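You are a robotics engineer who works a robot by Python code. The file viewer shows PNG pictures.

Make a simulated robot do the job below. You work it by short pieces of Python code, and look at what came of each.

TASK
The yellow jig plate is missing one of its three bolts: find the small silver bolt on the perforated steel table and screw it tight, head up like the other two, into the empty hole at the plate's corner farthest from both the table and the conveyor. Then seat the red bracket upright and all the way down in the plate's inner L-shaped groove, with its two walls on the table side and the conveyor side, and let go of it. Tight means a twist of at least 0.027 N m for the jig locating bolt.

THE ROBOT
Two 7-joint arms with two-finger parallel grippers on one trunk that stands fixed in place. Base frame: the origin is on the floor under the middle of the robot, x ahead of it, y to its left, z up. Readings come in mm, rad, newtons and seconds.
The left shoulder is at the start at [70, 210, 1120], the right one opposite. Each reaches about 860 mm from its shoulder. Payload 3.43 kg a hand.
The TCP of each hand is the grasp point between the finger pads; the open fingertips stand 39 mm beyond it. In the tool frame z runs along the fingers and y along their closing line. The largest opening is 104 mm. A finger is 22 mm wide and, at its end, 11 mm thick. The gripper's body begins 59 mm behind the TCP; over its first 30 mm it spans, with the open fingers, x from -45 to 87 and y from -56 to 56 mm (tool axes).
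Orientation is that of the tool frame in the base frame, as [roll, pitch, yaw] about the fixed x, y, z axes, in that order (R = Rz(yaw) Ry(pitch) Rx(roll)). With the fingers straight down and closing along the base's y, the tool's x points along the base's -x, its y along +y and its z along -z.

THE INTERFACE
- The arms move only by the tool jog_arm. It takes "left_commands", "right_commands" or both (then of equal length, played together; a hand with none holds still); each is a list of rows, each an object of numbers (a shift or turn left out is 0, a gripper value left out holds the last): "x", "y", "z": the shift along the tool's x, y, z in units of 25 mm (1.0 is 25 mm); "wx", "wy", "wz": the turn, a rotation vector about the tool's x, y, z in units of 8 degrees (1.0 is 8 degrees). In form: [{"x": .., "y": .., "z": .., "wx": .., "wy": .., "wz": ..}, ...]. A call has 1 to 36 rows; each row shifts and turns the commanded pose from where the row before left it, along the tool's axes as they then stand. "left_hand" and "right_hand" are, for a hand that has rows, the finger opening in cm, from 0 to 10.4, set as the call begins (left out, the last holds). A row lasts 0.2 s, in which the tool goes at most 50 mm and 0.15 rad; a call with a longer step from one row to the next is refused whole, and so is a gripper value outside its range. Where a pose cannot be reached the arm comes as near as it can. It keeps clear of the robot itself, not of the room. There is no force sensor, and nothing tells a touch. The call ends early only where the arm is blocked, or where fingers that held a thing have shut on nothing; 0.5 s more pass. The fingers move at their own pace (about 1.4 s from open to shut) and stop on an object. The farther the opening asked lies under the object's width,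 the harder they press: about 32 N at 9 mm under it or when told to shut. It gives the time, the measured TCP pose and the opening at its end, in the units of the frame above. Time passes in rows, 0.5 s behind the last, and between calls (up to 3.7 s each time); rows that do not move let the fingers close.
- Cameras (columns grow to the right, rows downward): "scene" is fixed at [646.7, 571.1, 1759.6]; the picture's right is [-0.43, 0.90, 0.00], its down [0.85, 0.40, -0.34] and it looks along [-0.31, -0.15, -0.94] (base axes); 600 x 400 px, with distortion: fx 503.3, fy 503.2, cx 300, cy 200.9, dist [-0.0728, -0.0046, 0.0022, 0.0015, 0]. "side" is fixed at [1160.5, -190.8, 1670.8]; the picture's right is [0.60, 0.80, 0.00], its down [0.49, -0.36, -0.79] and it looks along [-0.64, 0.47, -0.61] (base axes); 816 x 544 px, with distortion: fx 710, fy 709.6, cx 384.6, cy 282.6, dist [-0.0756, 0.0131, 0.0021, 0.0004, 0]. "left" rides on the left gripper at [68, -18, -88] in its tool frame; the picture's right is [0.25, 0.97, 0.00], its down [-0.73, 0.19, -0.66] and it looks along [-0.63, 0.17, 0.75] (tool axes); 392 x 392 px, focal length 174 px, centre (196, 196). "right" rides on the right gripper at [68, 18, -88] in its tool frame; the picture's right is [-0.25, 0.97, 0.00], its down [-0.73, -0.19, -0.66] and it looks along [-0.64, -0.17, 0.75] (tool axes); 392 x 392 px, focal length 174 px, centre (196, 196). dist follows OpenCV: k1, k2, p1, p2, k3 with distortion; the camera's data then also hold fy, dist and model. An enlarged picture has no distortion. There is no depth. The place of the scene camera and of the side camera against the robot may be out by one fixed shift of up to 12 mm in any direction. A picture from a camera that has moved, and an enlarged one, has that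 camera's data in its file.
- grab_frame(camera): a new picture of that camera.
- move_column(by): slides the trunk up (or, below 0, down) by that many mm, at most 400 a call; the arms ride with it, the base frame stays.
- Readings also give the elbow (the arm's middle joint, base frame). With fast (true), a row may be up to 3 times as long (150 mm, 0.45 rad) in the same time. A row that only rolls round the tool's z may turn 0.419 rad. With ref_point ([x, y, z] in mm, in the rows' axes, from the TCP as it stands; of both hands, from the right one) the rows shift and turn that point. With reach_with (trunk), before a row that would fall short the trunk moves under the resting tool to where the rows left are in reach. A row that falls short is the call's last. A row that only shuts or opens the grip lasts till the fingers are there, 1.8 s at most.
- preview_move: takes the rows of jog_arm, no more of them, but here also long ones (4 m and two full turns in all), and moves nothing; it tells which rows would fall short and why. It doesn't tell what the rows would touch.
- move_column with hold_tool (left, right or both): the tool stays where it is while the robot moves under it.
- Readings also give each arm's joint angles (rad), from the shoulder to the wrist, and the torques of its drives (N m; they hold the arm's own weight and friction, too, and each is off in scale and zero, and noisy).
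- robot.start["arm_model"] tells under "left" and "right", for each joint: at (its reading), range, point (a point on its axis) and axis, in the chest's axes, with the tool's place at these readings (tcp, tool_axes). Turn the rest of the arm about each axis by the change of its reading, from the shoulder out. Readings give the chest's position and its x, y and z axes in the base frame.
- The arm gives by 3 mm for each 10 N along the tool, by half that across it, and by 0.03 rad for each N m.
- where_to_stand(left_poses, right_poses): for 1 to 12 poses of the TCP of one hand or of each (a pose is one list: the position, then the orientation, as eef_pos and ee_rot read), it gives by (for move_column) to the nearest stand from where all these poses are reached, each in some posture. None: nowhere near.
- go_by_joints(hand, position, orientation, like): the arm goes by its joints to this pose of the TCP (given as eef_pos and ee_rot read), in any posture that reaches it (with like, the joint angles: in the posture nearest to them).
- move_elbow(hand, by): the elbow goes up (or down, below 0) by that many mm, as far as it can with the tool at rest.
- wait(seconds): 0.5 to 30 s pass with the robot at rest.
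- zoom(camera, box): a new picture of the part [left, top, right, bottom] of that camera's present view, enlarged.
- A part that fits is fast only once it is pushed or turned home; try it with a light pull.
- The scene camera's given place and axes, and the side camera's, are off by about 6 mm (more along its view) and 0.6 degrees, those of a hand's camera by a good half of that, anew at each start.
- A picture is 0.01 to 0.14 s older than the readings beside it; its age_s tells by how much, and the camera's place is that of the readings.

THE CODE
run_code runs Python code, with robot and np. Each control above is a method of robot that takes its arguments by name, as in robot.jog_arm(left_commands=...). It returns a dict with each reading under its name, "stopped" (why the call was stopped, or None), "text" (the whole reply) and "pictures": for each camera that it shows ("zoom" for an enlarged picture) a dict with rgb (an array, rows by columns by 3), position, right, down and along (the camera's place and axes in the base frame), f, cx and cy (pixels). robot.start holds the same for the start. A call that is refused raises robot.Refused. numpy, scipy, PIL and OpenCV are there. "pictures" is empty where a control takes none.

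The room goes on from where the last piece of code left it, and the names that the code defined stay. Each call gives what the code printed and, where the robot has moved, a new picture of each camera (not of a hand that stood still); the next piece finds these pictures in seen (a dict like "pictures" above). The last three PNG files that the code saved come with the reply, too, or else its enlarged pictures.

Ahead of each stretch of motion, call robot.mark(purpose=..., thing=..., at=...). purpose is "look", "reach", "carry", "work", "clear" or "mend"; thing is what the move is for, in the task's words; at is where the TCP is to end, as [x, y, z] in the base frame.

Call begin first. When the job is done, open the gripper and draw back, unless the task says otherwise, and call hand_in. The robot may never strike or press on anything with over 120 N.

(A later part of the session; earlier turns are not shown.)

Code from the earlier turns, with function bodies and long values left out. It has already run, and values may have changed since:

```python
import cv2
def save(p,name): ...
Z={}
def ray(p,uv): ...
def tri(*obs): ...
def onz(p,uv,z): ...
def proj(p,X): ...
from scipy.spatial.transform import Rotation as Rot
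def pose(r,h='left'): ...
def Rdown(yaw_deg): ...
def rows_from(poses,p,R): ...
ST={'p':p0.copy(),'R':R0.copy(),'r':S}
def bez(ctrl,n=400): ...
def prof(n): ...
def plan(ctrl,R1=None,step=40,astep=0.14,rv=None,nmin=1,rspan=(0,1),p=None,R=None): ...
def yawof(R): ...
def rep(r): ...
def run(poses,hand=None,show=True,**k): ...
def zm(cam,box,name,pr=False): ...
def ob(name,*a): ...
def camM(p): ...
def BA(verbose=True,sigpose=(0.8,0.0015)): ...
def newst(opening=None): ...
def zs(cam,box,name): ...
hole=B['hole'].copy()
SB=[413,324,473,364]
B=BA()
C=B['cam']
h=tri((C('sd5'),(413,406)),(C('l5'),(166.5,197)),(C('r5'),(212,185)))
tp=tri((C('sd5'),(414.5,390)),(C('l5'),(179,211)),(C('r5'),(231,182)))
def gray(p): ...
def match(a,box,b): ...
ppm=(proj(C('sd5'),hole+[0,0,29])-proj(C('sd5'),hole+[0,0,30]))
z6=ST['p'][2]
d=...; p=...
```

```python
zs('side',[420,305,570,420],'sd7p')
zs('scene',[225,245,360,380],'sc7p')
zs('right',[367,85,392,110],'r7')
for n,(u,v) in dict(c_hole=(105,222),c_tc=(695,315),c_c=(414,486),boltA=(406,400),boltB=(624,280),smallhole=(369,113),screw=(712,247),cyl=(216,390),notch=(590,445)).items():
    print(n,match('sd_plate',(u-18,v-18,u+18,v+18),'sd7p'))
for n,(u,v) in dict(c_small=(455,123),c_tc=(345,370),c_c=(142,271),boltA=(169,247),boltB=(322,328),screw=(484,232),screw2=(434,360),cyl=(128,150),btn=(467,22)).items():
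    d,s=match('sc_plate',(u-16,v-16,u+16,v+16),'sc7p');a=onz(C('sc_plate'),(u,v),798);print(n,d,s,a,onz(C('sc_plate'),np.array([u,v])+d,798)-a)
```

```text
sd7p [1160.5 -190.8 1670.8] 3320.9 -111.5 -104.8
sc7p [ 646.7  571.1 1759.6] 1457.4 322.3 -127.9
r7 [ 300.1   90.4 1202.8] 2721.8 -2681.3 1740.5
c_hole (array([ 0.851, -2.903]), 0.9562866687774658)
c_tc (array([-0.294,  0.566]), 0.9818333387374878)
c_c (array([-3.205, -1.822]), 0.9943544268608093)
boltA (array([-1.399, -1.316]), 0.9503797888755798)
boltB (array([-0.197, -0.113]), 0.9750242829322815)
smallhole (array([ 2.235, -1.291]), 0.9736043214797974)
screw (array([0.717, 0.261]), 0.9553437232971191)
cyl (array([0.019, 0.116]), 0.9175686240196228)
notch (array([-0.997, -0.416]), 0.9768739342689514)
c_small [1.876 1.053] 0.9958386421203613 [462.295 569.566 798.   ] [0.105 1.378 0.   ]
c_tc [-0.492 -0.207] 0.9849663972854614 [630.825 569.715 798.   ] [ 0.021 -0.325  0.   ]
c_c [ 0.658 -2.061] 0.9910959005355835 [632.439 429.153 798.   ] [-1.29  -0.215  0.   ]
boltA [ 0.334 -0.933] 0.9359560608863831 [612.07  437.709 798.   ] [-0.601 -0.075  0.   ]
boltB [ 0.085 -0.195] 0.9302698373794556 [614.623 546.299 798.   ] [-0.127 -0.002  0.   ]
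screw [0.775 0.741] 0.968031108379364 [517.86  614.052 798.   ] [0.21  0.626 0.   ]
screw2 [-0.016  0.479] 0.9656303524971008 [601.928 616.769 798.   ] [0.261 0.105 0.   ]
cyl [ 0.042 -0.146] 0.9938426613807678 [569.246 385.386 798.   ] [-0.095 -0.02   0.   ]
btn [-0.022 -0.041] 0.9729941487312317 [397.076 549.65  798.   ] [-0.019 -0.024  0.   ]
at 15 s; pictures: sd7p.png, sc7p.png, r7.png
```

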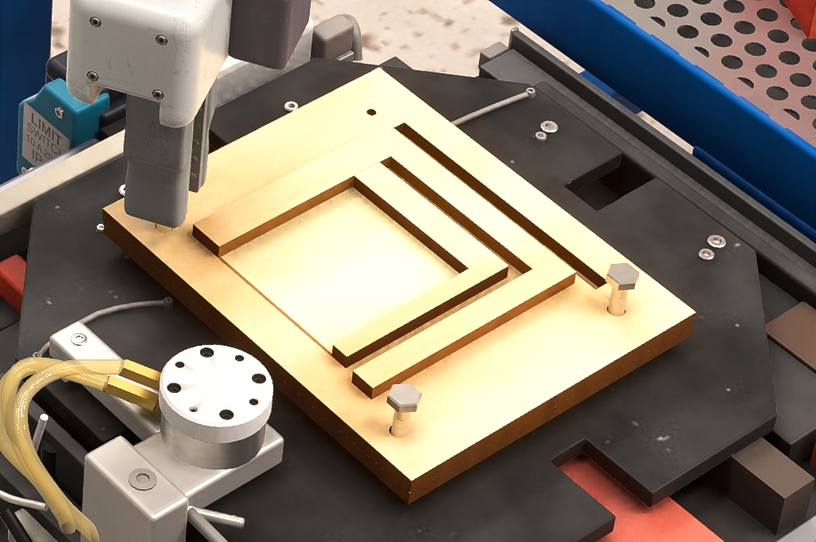

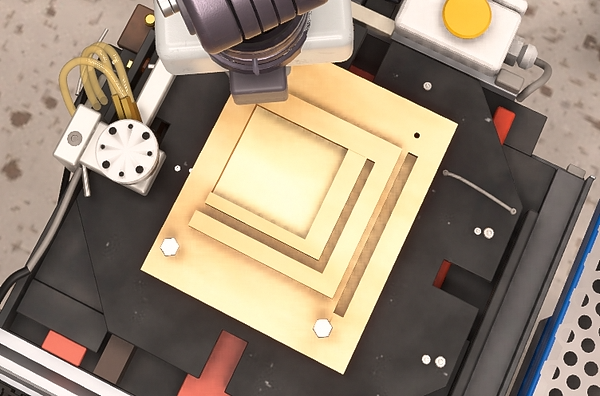

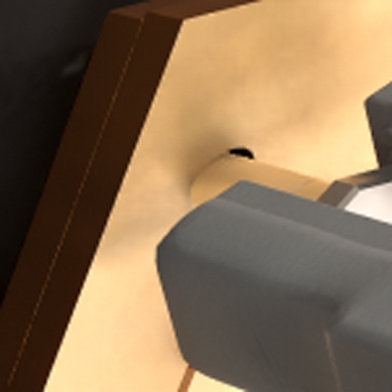

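```python
def roll(deg,amax=0.36,first=None):
    # deg>0: clockwise from above (about tool +z)
    a=np.radians(deg);n=1
    while np.diff(np.r_[0,prof(n)]).max()*abs(a)>amax: n+=1
    p=ST['p']+(0 if first is None else np.array(first))
    return [(p.copy(),ST['R']@Rot.from_rotvec([0,0,a*s]).as_matrix()) for s in prof(n)]
robot.mark(purpose='work',thing='small silver bolt',at=[483,441,837])
r=run(roll(180,first=[0,0,1.5]))
newst()
zs('left',[166,125,226,185],'l8')
zs('side',SB,'sd8')
print(match('sd7',(300,190,485,400),'sd8'),match('sd7',(500,380,600,490),'sd8'))
```

```text
t 17.9 stop None p [483.5 440.7 838.3] cmd [486.256 442.432 832.7  ] yaw -149.7/-150.0 zax [ 0.001 -0.004] open 12.2
  q [-0.894, 2.409, 0.162, 1.679, -0.62, 0.396, -0.257] tq [14.2, 4.41, 2.4, -1.87, -0.02, 0.09, -0.05] chest [3.6, 1.4, 1119.1]
station 8
l8 [532.3 492.  925.4] 1134.1 196.0 463.9
sd8 [1160.5 -190.8 1670.8] 9590.6 -381.7 -559.8
(array([6.324, 4.659]), 0.9844893217086792) (array([ 0.019, -0.026]), 0.9995677471160889)
at 18 s; pictures: scene, left, side, l8.png, sd8.png
```

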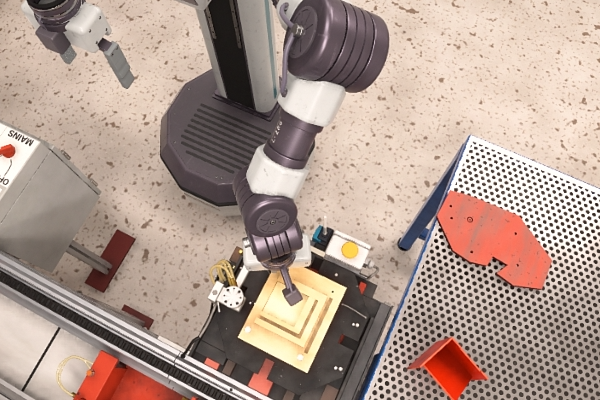

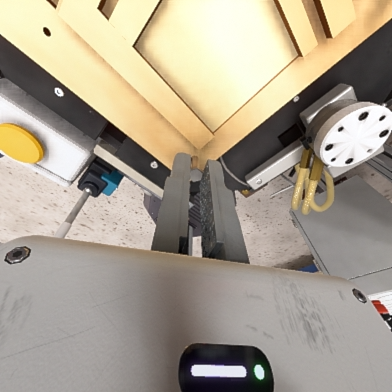

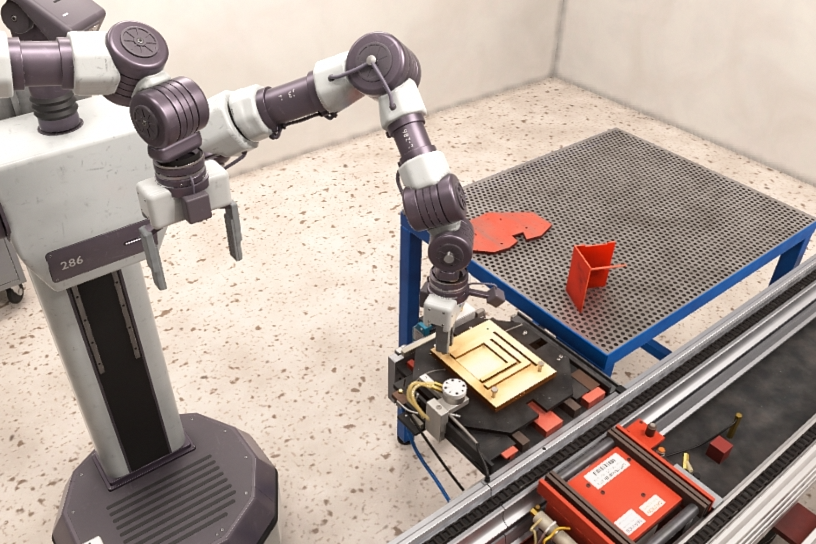

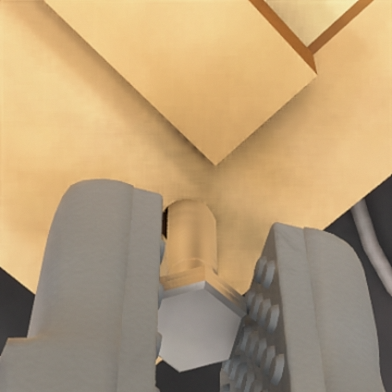

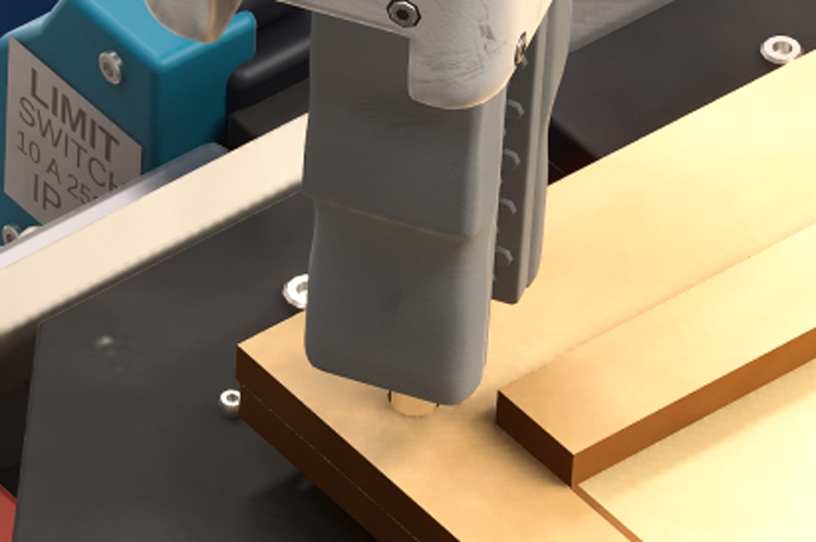

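```python
r=run(roll(148))
newst()
zs('left',[166,125,226,185],'l9')
rr=roll(-300,amax=0.41)
r=run([(ST['p'].copy(),ST['R'])]*2+rr,hand=2.1)
newst()
zs('left',[166,130,226,190],'l10')
zs('side',SB,'sd10')
```

```text
t 20.3 stop None p [483.2 440.3 837.9] cmd [486.256 442.432 832.7  ] yaw 62.3/62.0 zax [-0.003 -0.005] open 12.2
  q [-0.888, 2.457, 0.087, 1.682, -0.531, 0.419, -2.798] tq [16.51, 4.58, 2.38, -2.38, -0.02, -0.53, -0.02] chest [3.5, 1.5, 1119.3]
station 9
l9 [466.8 372.9 925. ] 1134.1 196.0 463.9
t 24.4 stop None p [482.7 441.5 834.6] cmd [486.256 442.432 832.7  ] yaw 2.2/2.0 zax [-0.004 -0.002] open 20.9
  q [-1.011, 2.234, 0.532, 1.637, -0.974, 0.297, 2.251] tq [17.13, 4.87, 5.14, -2.02, 0.1, 0.11, -0.02] chest [3.1, 2.8, 1119.4]
station 10
l10 [414.5 421.4 923.6] 1134.1 196.0 431.2
sd10 [1160.5 -190.8 1670.8] 9590.6 -381.7 -559.8
at 24 s; pictures: scene, left, side, l9.png, l10.png, sd10.png
```

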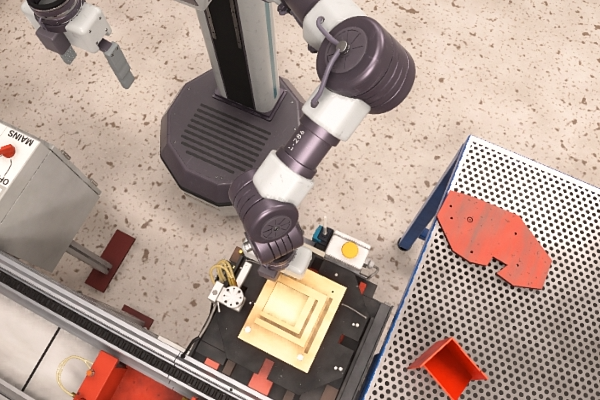

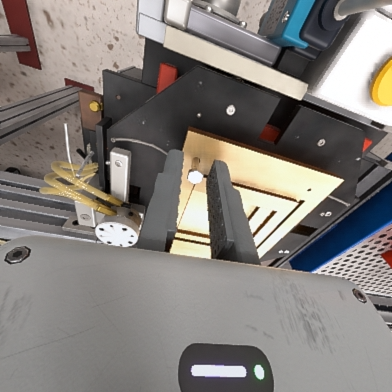

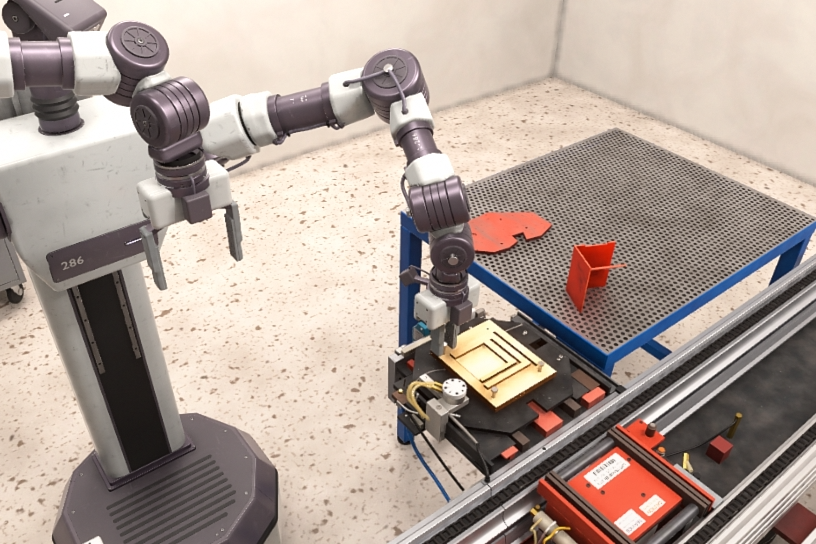

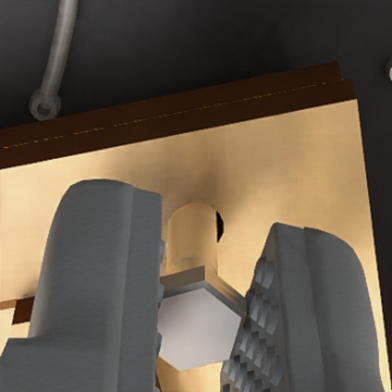

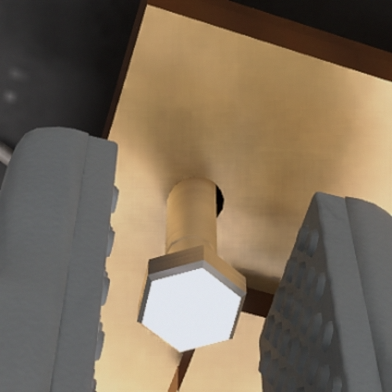

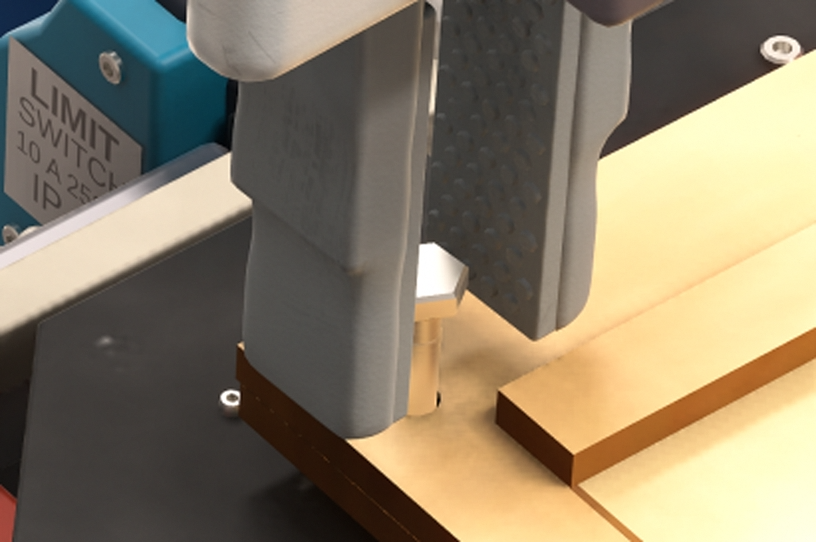

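```python
def hgt(im,foot,top,zp=798.1):
    f=onz(C(im),foot,zp);hs=np.linspace(10,30,2001);e=[np.linalg.norm(proj(C(im),f+[0,0,h])-top) for h in hs[::10]];return f,hs[::10][np.argmin(e)],min(e)
print('A',hgt('sd_g',(418.5,519),(426,455.5),796.5),'B',hgt('sd_g',(772,317),(783,255),796))
def grip():
    return run([(ST['p'].copy(),ST['R'])],hand=0.0)
def unwind(deg=300):
    return run([(ST['p'].copy(),ST['R'])]*2+roll(-deg,amax=0.41),hand=2.1)
r=grip()
r=run(roll(300))
newst()
zs('left',[166,130,226,190],'l11')
if abs(r['left_opening']-12.2)<0.3 and not r['stopped'] and abs(r['left_joint torques'][6])<0.15:
    r=unwind()
    newst()
    zs('left',[166,130,226,190],'l12')
    zs('side',SB,'sd12')
    print(match('sd10',(425,240,472,320),'sd12'),match('sd10',(500,380,600,490),'sd12'))
```

```text
A (array([612.673, 441.422, 796.5  ]), np.float64(19.4), np.float64(1.0148072863295698)) B (array([614.449, 548.505, 796.   ]), np.float64(19.200000000000003), np.float64(0.43759212956219246))
t 25.2 stop None p [483.9 442.1 835.6] cmd [486.256 442.432 832.7  ] yaw 2.3/2.0 zax [-0.004 -0.003] open 12.6
  q [-1.009, 2.234, 0.534, 1.635, -0.976, 0.298, 2.251] tq [17.31, 4.05, 4.74, -1.48, -0.41, 0.17, 0.01] chest [3.5, 2.8, 1119.4]
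t 29.0 stop None p [482.  440.5 834.7] cmd [486.256 442.432 832.7  ] yaw 62.1/62.0 zax [ 0.002 -0.001] open 12.6
  q [-0.883, 2.464, 0.07, 1.696, -0.508, 0.403, -2.789] tq [18.4, 4.37, 2.69, -2.03, -0.26, 0.6, -0.03] chest [5.3, 3.0, 1119.6]
station 11
l11 [466.  372.7 921.9] 1134.1 196.0 431.2
at 29 s; pictures: scene, left, side, l11.png
```

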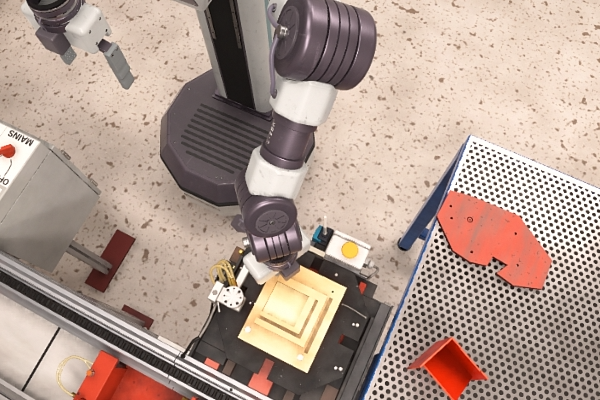

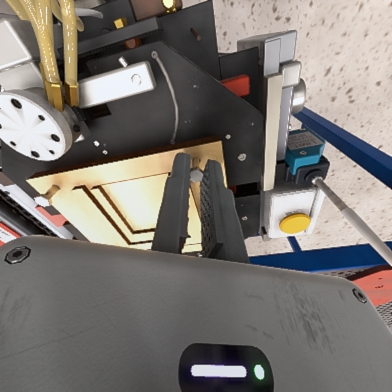

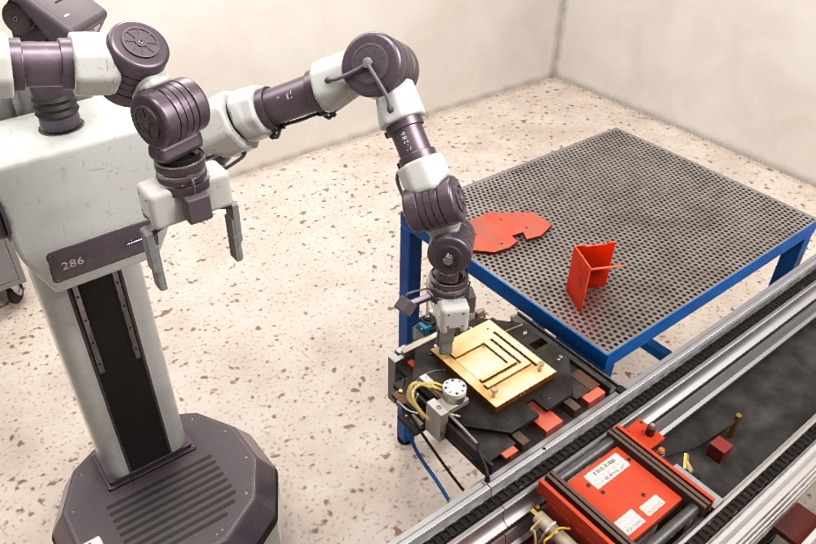

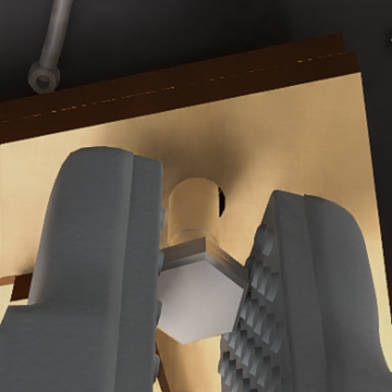

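```python
r=unwind()
newst()
zs('left',[166,130,226,190],'l12')
zs('side',SB,'sd12')
print(match('sd10',(425,240,472,320),'sd12'),match('sd10',(500,380,600,490),'sd12'))
```

```text
t 33.1 stop None p [484.6 442.1 834.8] cmd [486.256 442.432 832.7  ] yaw 2.4/2.0 zax [-0.002  0.003] open 20.7
  q [-1.011, 2.236, 0.539, 1.635, -0.983, 0.295, 2.253] tq [17.92, 4.51, 5.06, -1.79, 0.0, 0.13, -0.06] chest [4.0, 2.0, 1119.8]
station 12
l12 [415.6 420.4 922.9] 1134.1 196.0 431.2
sd12 [1160.5 -190.8 1670.8] 9590.6 -381.7 -559.8
(array([-0.36 ,  4.493]), 0.981598973274231) (array([0.007, 0.011]), 0.9991661906242371)
at 33 s; pictures: scene, left, side, l12.png, sd12.png
```

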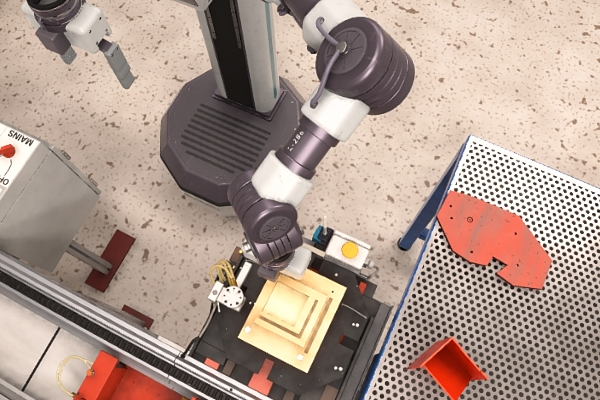

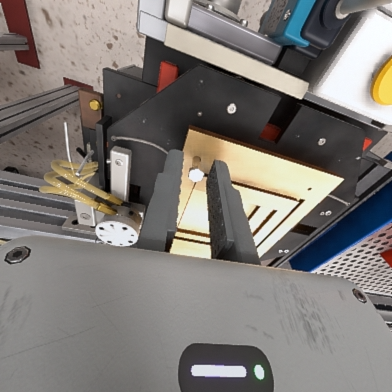

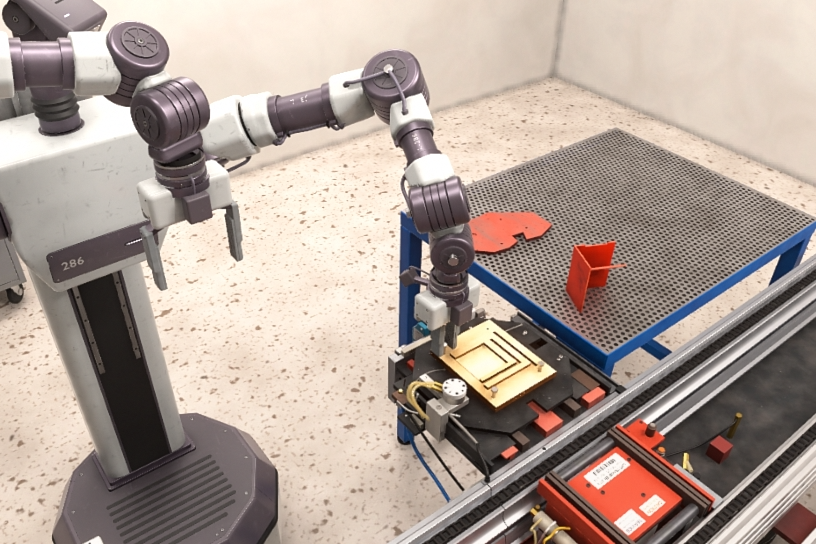

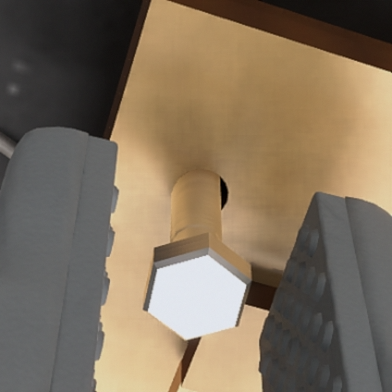

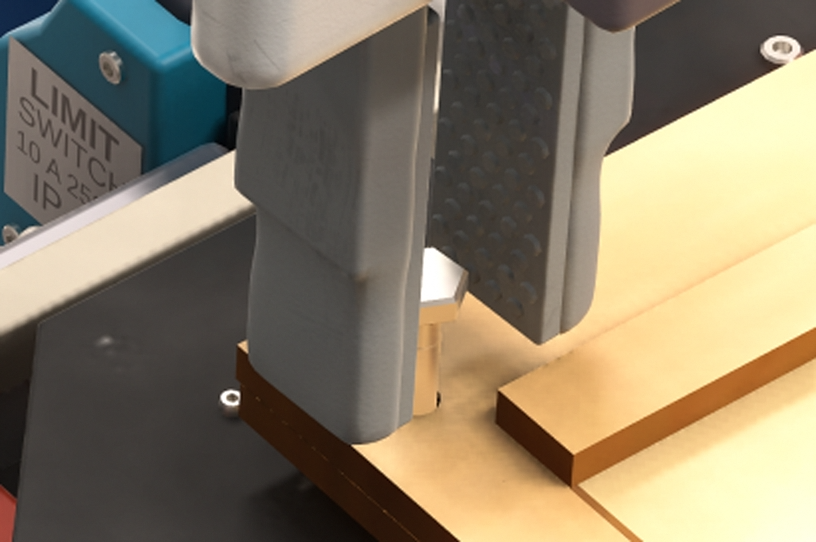

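```python
def stroke(parts,name,gr=0.6):
    r=run([(ST['p'].copy(),ST['R'])],hand=gr);o=r['left_opening']
    for a in parts:
        r=run(roll(a))
        if r['left_opening']-o>0.25 or r['stopped'] or r['left_joint torques'][6]<-0.16:
            newst();zs('left',[166,130,226,190],'l'+name);zs('side',SB,'sd'+name);print('RESISTANCE');return False
    unwind();newst();zs('left',[166,130,226,190],'l'+name);zs('side',SB,'sd'+name)
    print(match('sd10',(430,240,472,320),'sd'+name),match('sd10',(500,380,600,490),'sd'+name))
    return True
stroke([300],'13')
```

```text
t 33.9 stop None p [484.6 442.6 834.5] cmd [486.256 442.432 832.7  ] yaw 2.3/2.0 zax [-0.002  0.001] open 12.4
  q [-1.012, 2.236, 0.539, 1.634, -0.983, 0.297, 2.25] tq [17.46, 4.57, 5.11, -1.72, -0.03, 0.01, -0.04] chest [4.0, 2.2, 1119.9]
t 37.7 stop None p [483.8 441.8 834.8] cmd [486.256 442.432 832.7  ] yaw 62.1/62.0 zax [ 0.003 -0.002] open 12.4
  q [-0.888, 2.463, 0.073, 1.693, -0.511, 0.401, -2.793] tq [17.09, 4.53, 2.85, -1.78, -0.16, 0.81, -0.07] chest [4.4, 3.5, 1120.4]
t 41.9 stop None p [482.7 441.9 835.2] cmd [486.256 442.432 832.7  ] yaw 2.3/2.0 zax [-0.006 -0.003] open 21.4
  q [-1.019, 2.227, 0.557, 1.634, -0.993, 0.291, 2.248] tq [17.7, 4.26, 5.23, -1.88, 0.07, 0.12, -0.05] chest [3.9, 2.4, 1118.8]
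station 13
l13 [414.2 419.8 923. ] 1134.1 196.0 431.2
sd13 [1160.5 -190.8 1670.8] 9590.6 -381.7 -559.8
(array([-1.574,  9.003]), 0.9714395999908447) (array([ 0.012, -0.007]), 0.9991174340248108)
at 42 s; pictures: scene, side, l13.png, sd13.png
```

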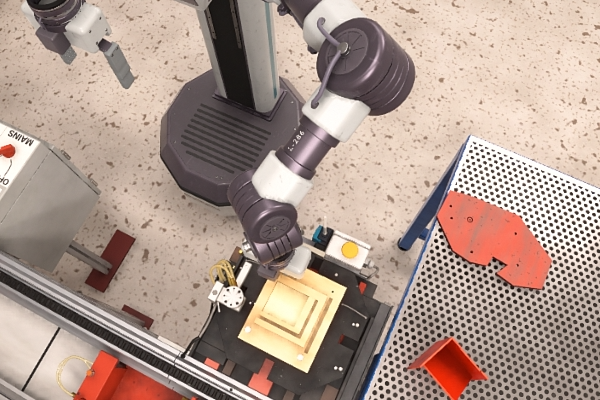

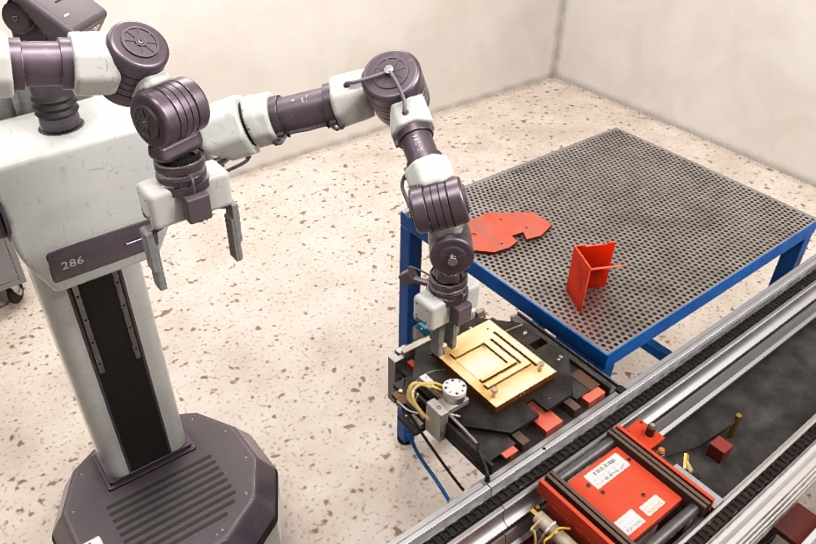

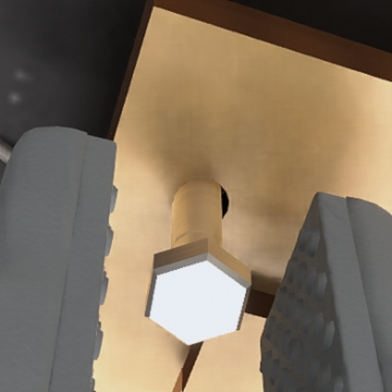

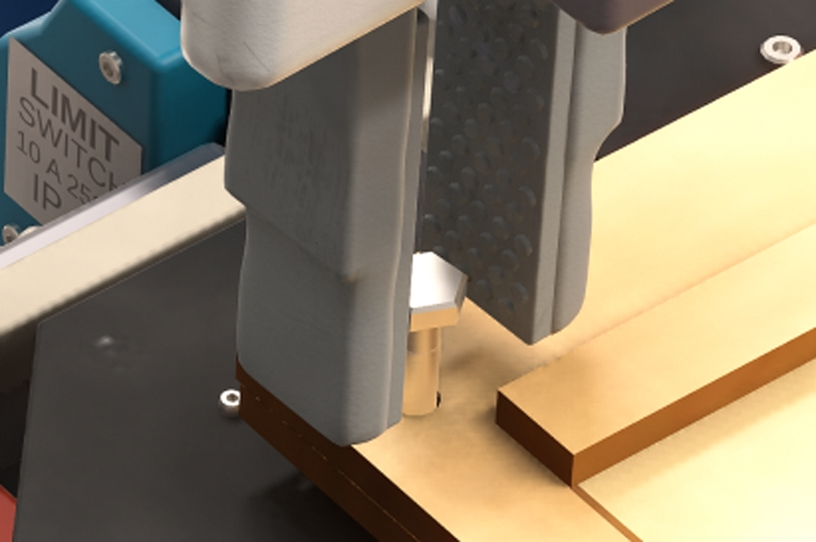

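```python
stroke([150,150],'14')
```

```text
t 43.2 stop None p [482.6 442.4 834.8] cmd [486.256 442.432 832.7  ] yaw 2.3/2.0 zax [-0.001 -0.003] open 12.3
  q [-1.019, 2.224, 0.557, 1.637, -0.993, 0.288, 2.248] tq [17.07, 3.84, 4.7, -1.42, -0.26, 0.32, -0.02] chest [3.9, 2.7, 1118.8]
t 45.7 stop None p [482.7 441.5 834.4] cmd [486.256 442.432 832.7  ] yaw -148.3/-148.0 zax [-0.001 -0.001] open 12.3
  q [-0.897, 2.414, 0.157, 1.682, -0.611, 0.393, -0.223] tq [16.88, 4.73, 2.52, -1.75, -0.38, 0.86, -0.09] chest [4.2, 2.7, 1118.3]
t 48.1 stop None p [484.  440.2 833.8] cmd [486.256 442.432 832.7  ] yaw 62.2/62.0 zax [-0.001 -0.001] open 12.3
  q [-0.894, 2.456, 0.093, 1.689, -0.534, 0.403, -2.796] tq [18.86, 4.61, 3.0, -2.3, -0.21, 0.47, 0.0] chest [5.0, 2.6, 1119.7]
t 52.1 stop None p [483.2 441.5 835. ] cmd [486.256 442.432 832.7  ] yaw 2.2/2.0 zax [-0.003 -0.005] open 20.9
  q [-1.014, 2.232, 0.538, 1.632, -0.977, 0.298, 2.246] tq [16.86, 4.04, 5.08, -2.12, -0.1, 0.18, 0.01] chest [3.3, 2.4, 1120.1]
station 14
l14 [416.5 420.9 923.3] 1134.1 196.0 431.2
sd14 [1160.5 -190.8 1670.8] 9590.6 -381.7 -559.8
(array([-1.004, 13.917]), 0.9090468883514404) (array([ 0.038, -0.046]), 0.9991102814674377)
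at 52 s; pictures: scene, side, l14.png, sd14.png
```

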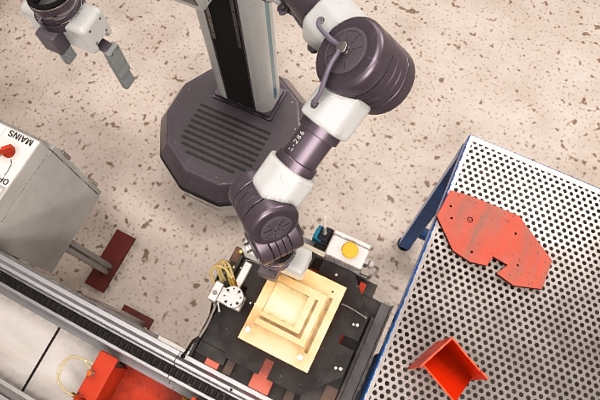

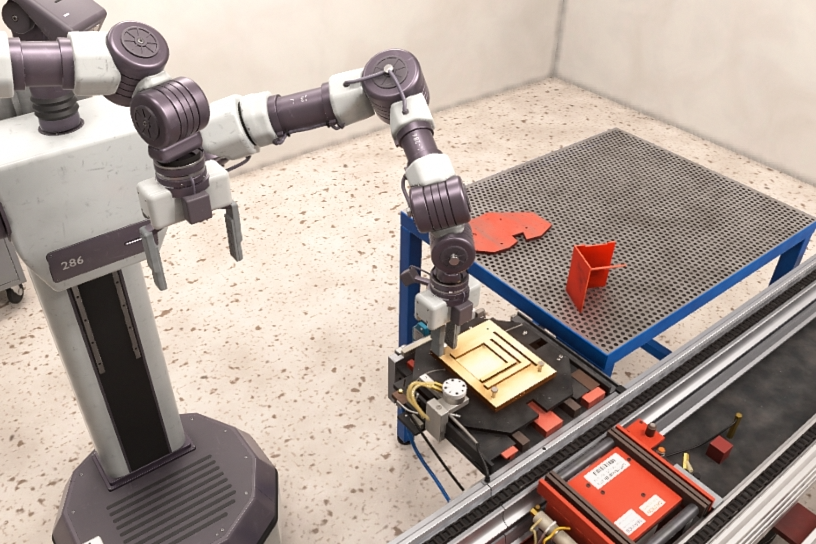

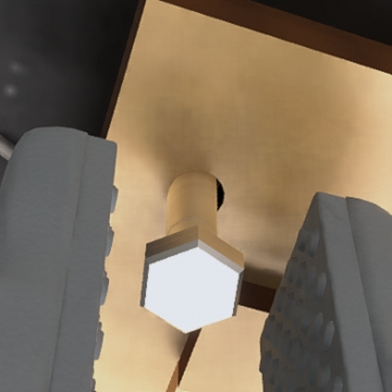

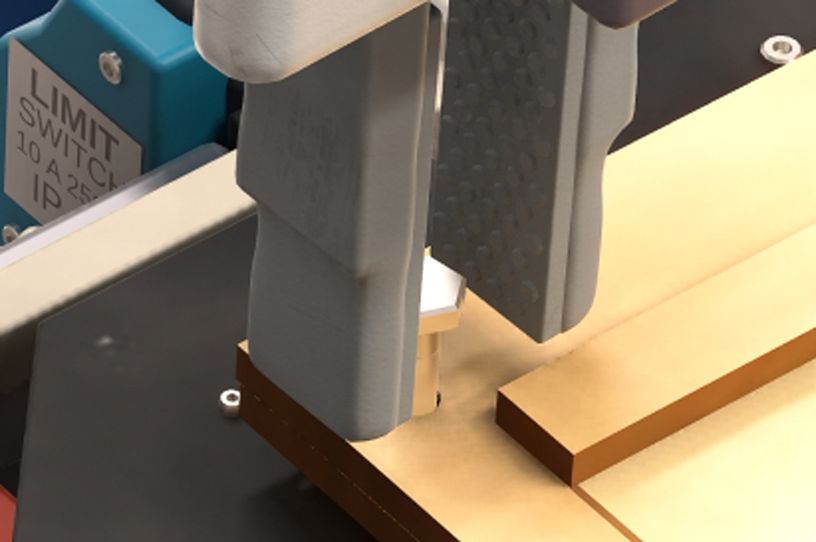

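```python
HB=[176,150,216,190]
r=run([(ST['p'].copy(),ST['R'])],hand=0.5)
newst();zs('left',HB,'l15')
r=run(roll(120))
newst();zs('left',HB,'l16');zs('side',SB,'sd16')
print(match('sd10',(520,420,620,490),'sd16'))
```

```text
t 53.2 stop None p [484.3 441.3 834.1] cmd [486.256 442.432 832.7  ] yaw 2.1/2.0 zax [ 0.    -0.004] open 12.1
  q [-1.012, 2.229, 0.539, 1.635, -0.976, 0.293, 2.246] tq [18.48, 3.84, 5.0, -2.53, -0.36, -0.45, -0.04] chest [3.3, 2.5, 1120.0]
station 15
l15 [414.8 421.5 922.2] 1701.1 196.0 450.8
t 55.3 stop None p [484.1 441.  833.8] cmd [486.256 442.432 832.7  ] yaw -117.9/-118.0 zax [ 0.    -0.001] open 12.1
  q [-0.904, 2.396, 0.188, 1.679, -0.644, 0.382, 0.293] tq [18.6, 4.86, 3.68, -3.57, -0.37, -0.3, 0.03] chest [3.3, 2.6, 1120.0]
station 16
l16 [498.8 510.  921.4] 1701.1 196.0 450.8
sd16 [1160.5 -190.8 1670.8] 9590.6 -381.7 -559.8
(array([-0.024,  0.043]), 0.9955312013626099)
at 55 s; pictures: scene, left, side, l15.png, l16.png, sd16.png
```

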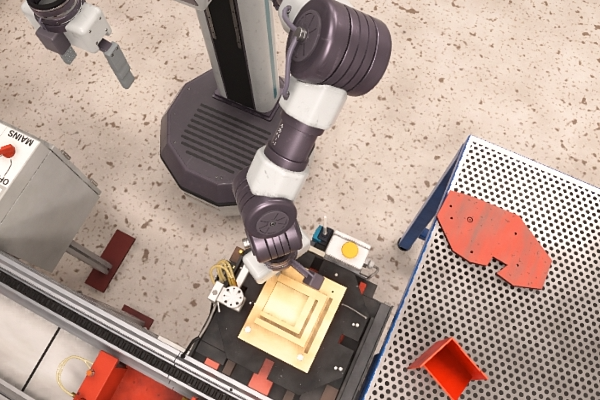

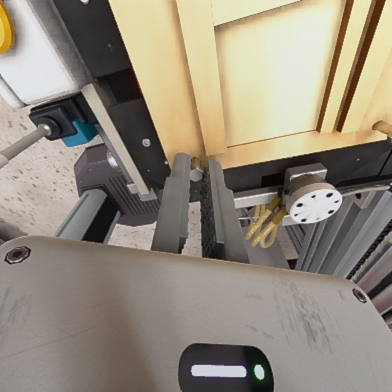

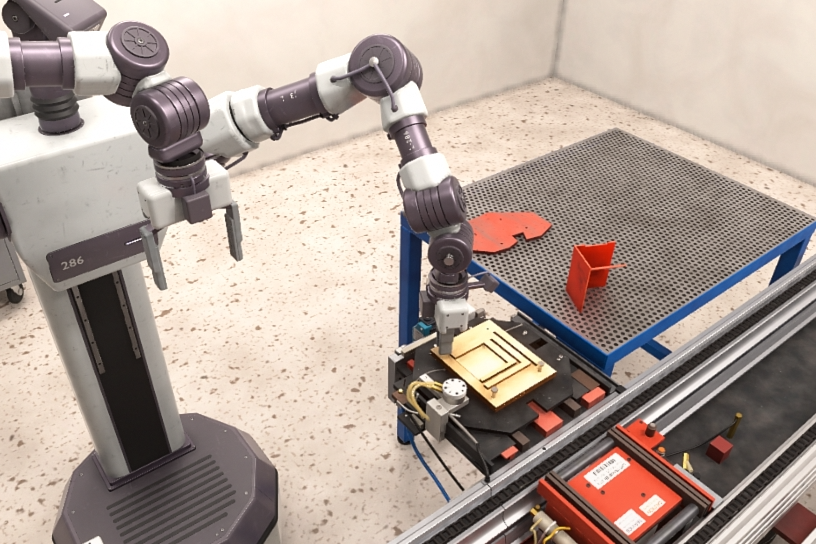

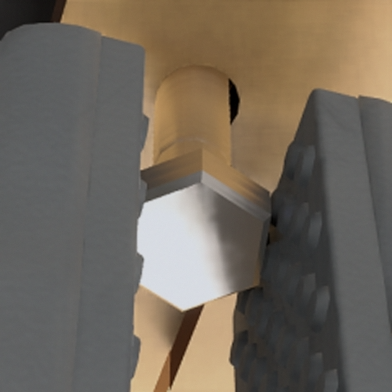

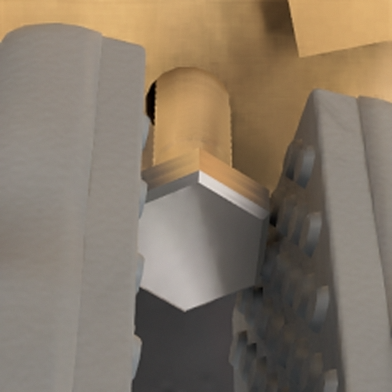

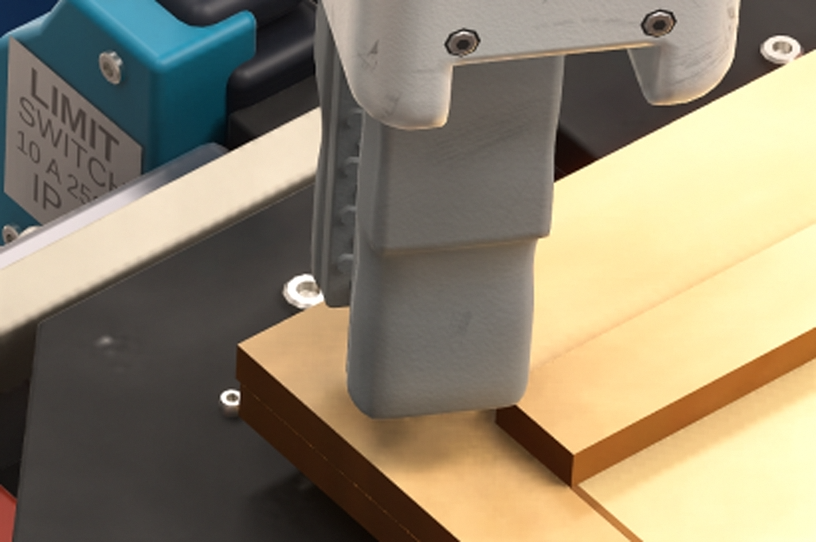

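```python
r=run(roll(90))
newst();zs('left',HB,'l17');zs('side',SB,'sd17')
print(match('sd10',(520,420,620,490),'sd17'))
```

```text
t 57.5 stop None p [484.3 441.2 833.6] cmd [486.256 442.432 832.7  ] yaw 152.0/152.0 zax [-0.006 -0.002] open 12.1
  q [-0.899, 2.426, 0.147, 1.679, -0.6, 0.4, -1.258] tq [18.87, 5.49, 4.26, -3.02, 0.31, -0.17, -0.01] chest [3.9, 2.5, 1119.2]
station 17
l17 [552.  424.5 920.9] 1701.1 196.0 450.8
sd17 [1160.5 -190.8 1670.8] 9590.6 -381.7 -559.8
(array([ 0.126, -0.104]), 0.99628084897995)
at 58 s; pictures: scene, left, side, l17.png, sd17.png
```

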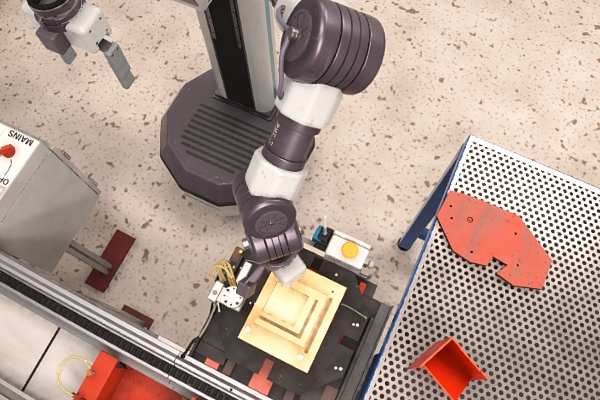

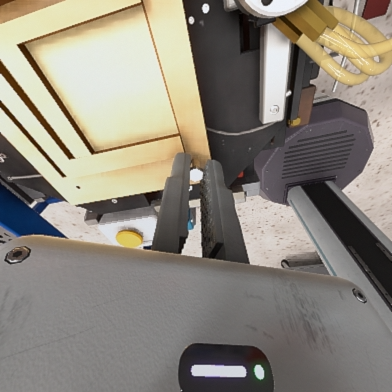

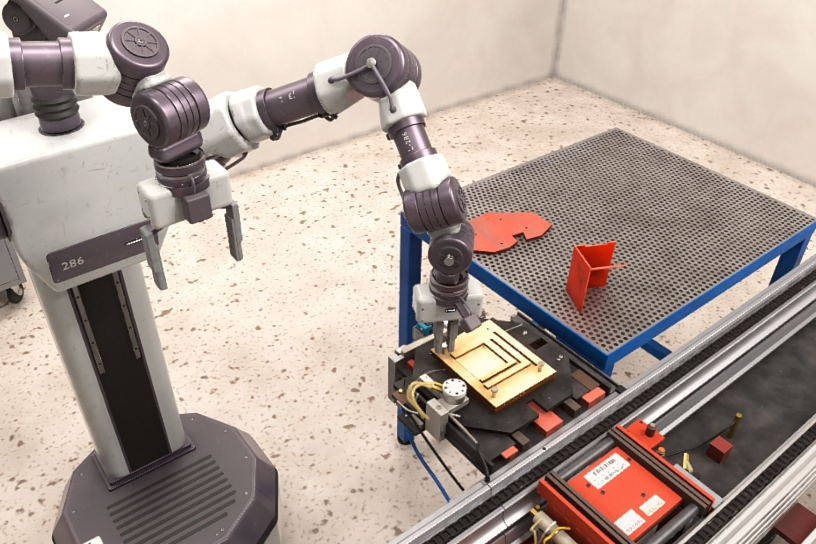

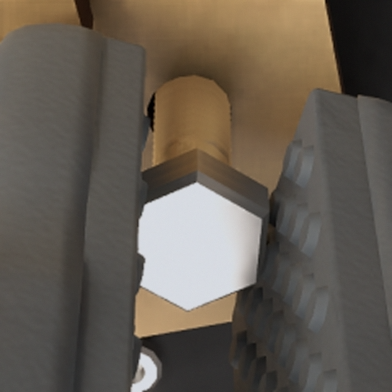

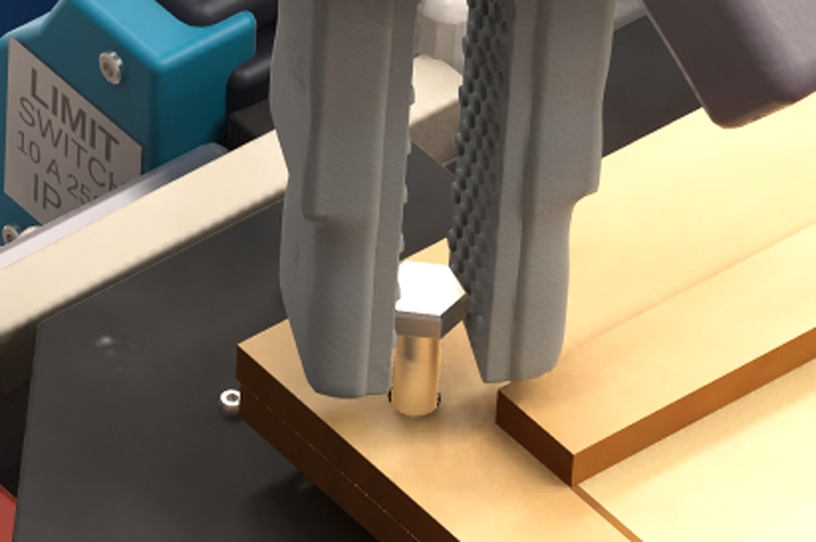

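```python
r=run(roll(90))
newst();zs('left',HB,'l18');zs('side',SB,'sd18')
print(match('sd10',(520,420,620,490),'sd18'))
```

```text
t 59.3 stop None p [484.2 440.4 833.7] cmd [486.256 442.432 832.7  ] yaw 62.1/62.0 zax [-0.005 -0.004] open 10.7
  q [-0.895, 2.442, 0.119, 1.684, -0.565, 0.407, -2.813] tq [20.56, 5.58, 3.72, -3.79, -0.02, -0.67, 0.01] chest [4.2, 2.5, 1119.6]
station 18
l18 [466.6 371.5 922.4] 1701.1 196.0 450.8
sd18 [1160.5 -190.8 1670.8] 9590.6 -381.7 -559.8
(array([-0.399,  1.77 ]), 0.9913742542266846)
at 59 s; pictures: scene, left, side, l18.png, sd18.png
```

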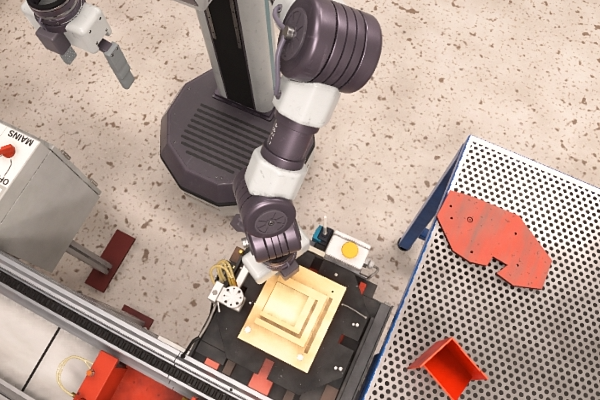

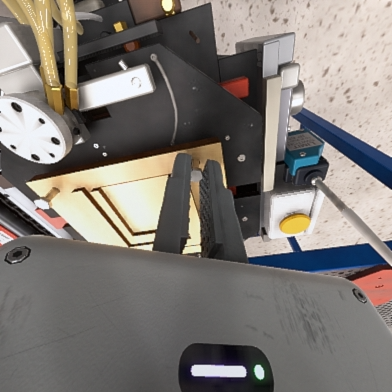

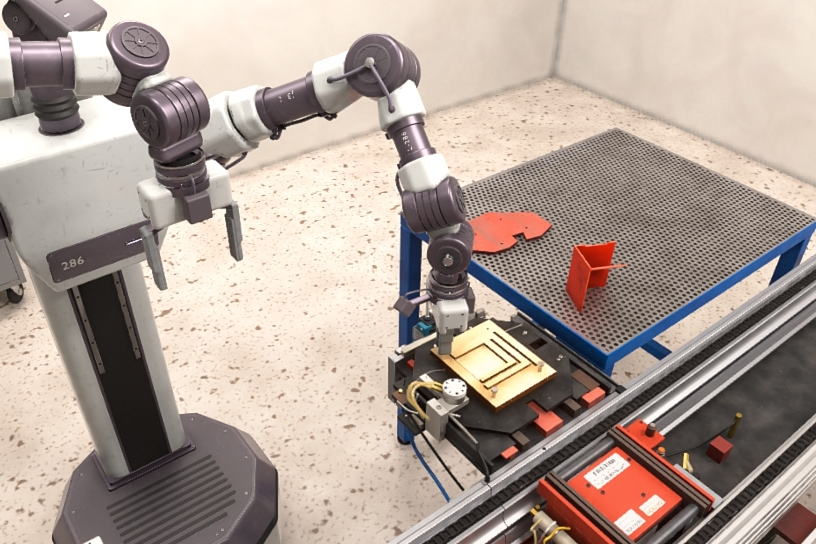

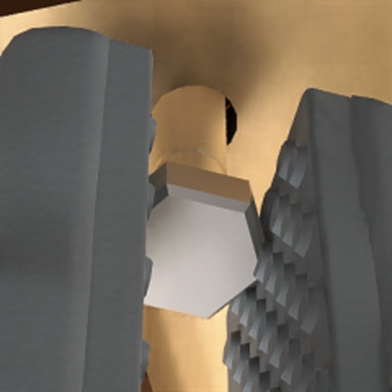

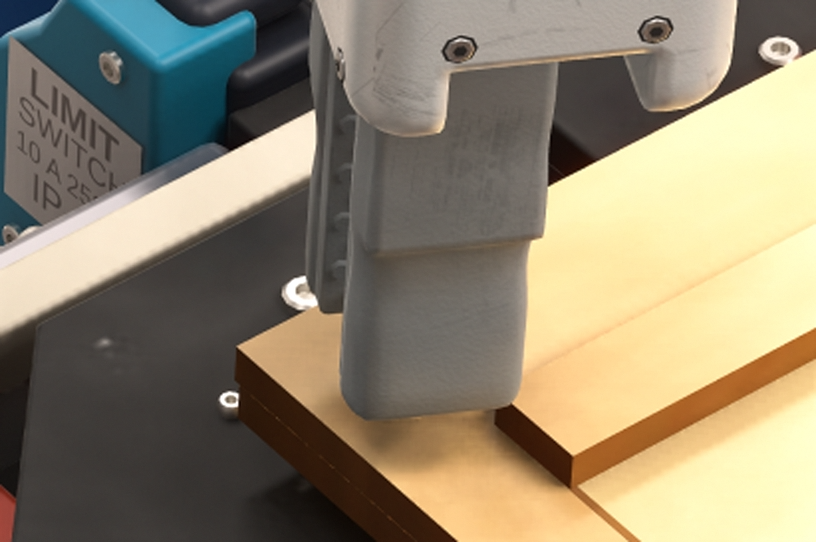

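```python
print([l for l in r['text'].split('\n') if 'allow' in l])
ps=[(ST['p'].copy(),ST['R']@Rot.from_rotvec([0,0,np.radians(a)]).as_matrix()) for a in (4.5,9)]
print(robot.preview_move(left_commands=rows_from(ps,ST['p'],ST['R']))['text'])
r=run(ps)
newst();zs('left',HB,'l19');zs('side',SB,'sd19')
print(match('sd10',(520,420,620,490),'sd19'))
print([l for l in r['text'].split('\n') if 'allow' in l])
```

```text
["left joints allow a turn about the tool's z of: [0.175, -5.934]"]
every row is in reach
t 60.0 stop None p [483.9 440.5 833.7] cmd [486.256 442.432 832.7  ] yaw 53.4/53.0 zax [-0.002 -0.005] open 10.7
  q [-0.888, 2.456, 0.091, 1.691, -0.531, 0.407, -2.951] tq [21.02, 5.48, 3.09, -3.62, -0.04, -0.62, -0.04] chest [4.3, 2.3, 1119.6]
station 19
l19 [456.9 375.3 922.5] 1701.1 196.0 450.8
sd19 [1160.5 -190.8 1670.8] 9590.6 -381.7 -559.8
(array([-0.42 ,  1.781]), 0.9915103316307068)
["left joints allow a turn about the tool's z of: [0.0, -6.109]"]
at 60 s; pictures: scene, left, side, l19.png, sd19.png
```

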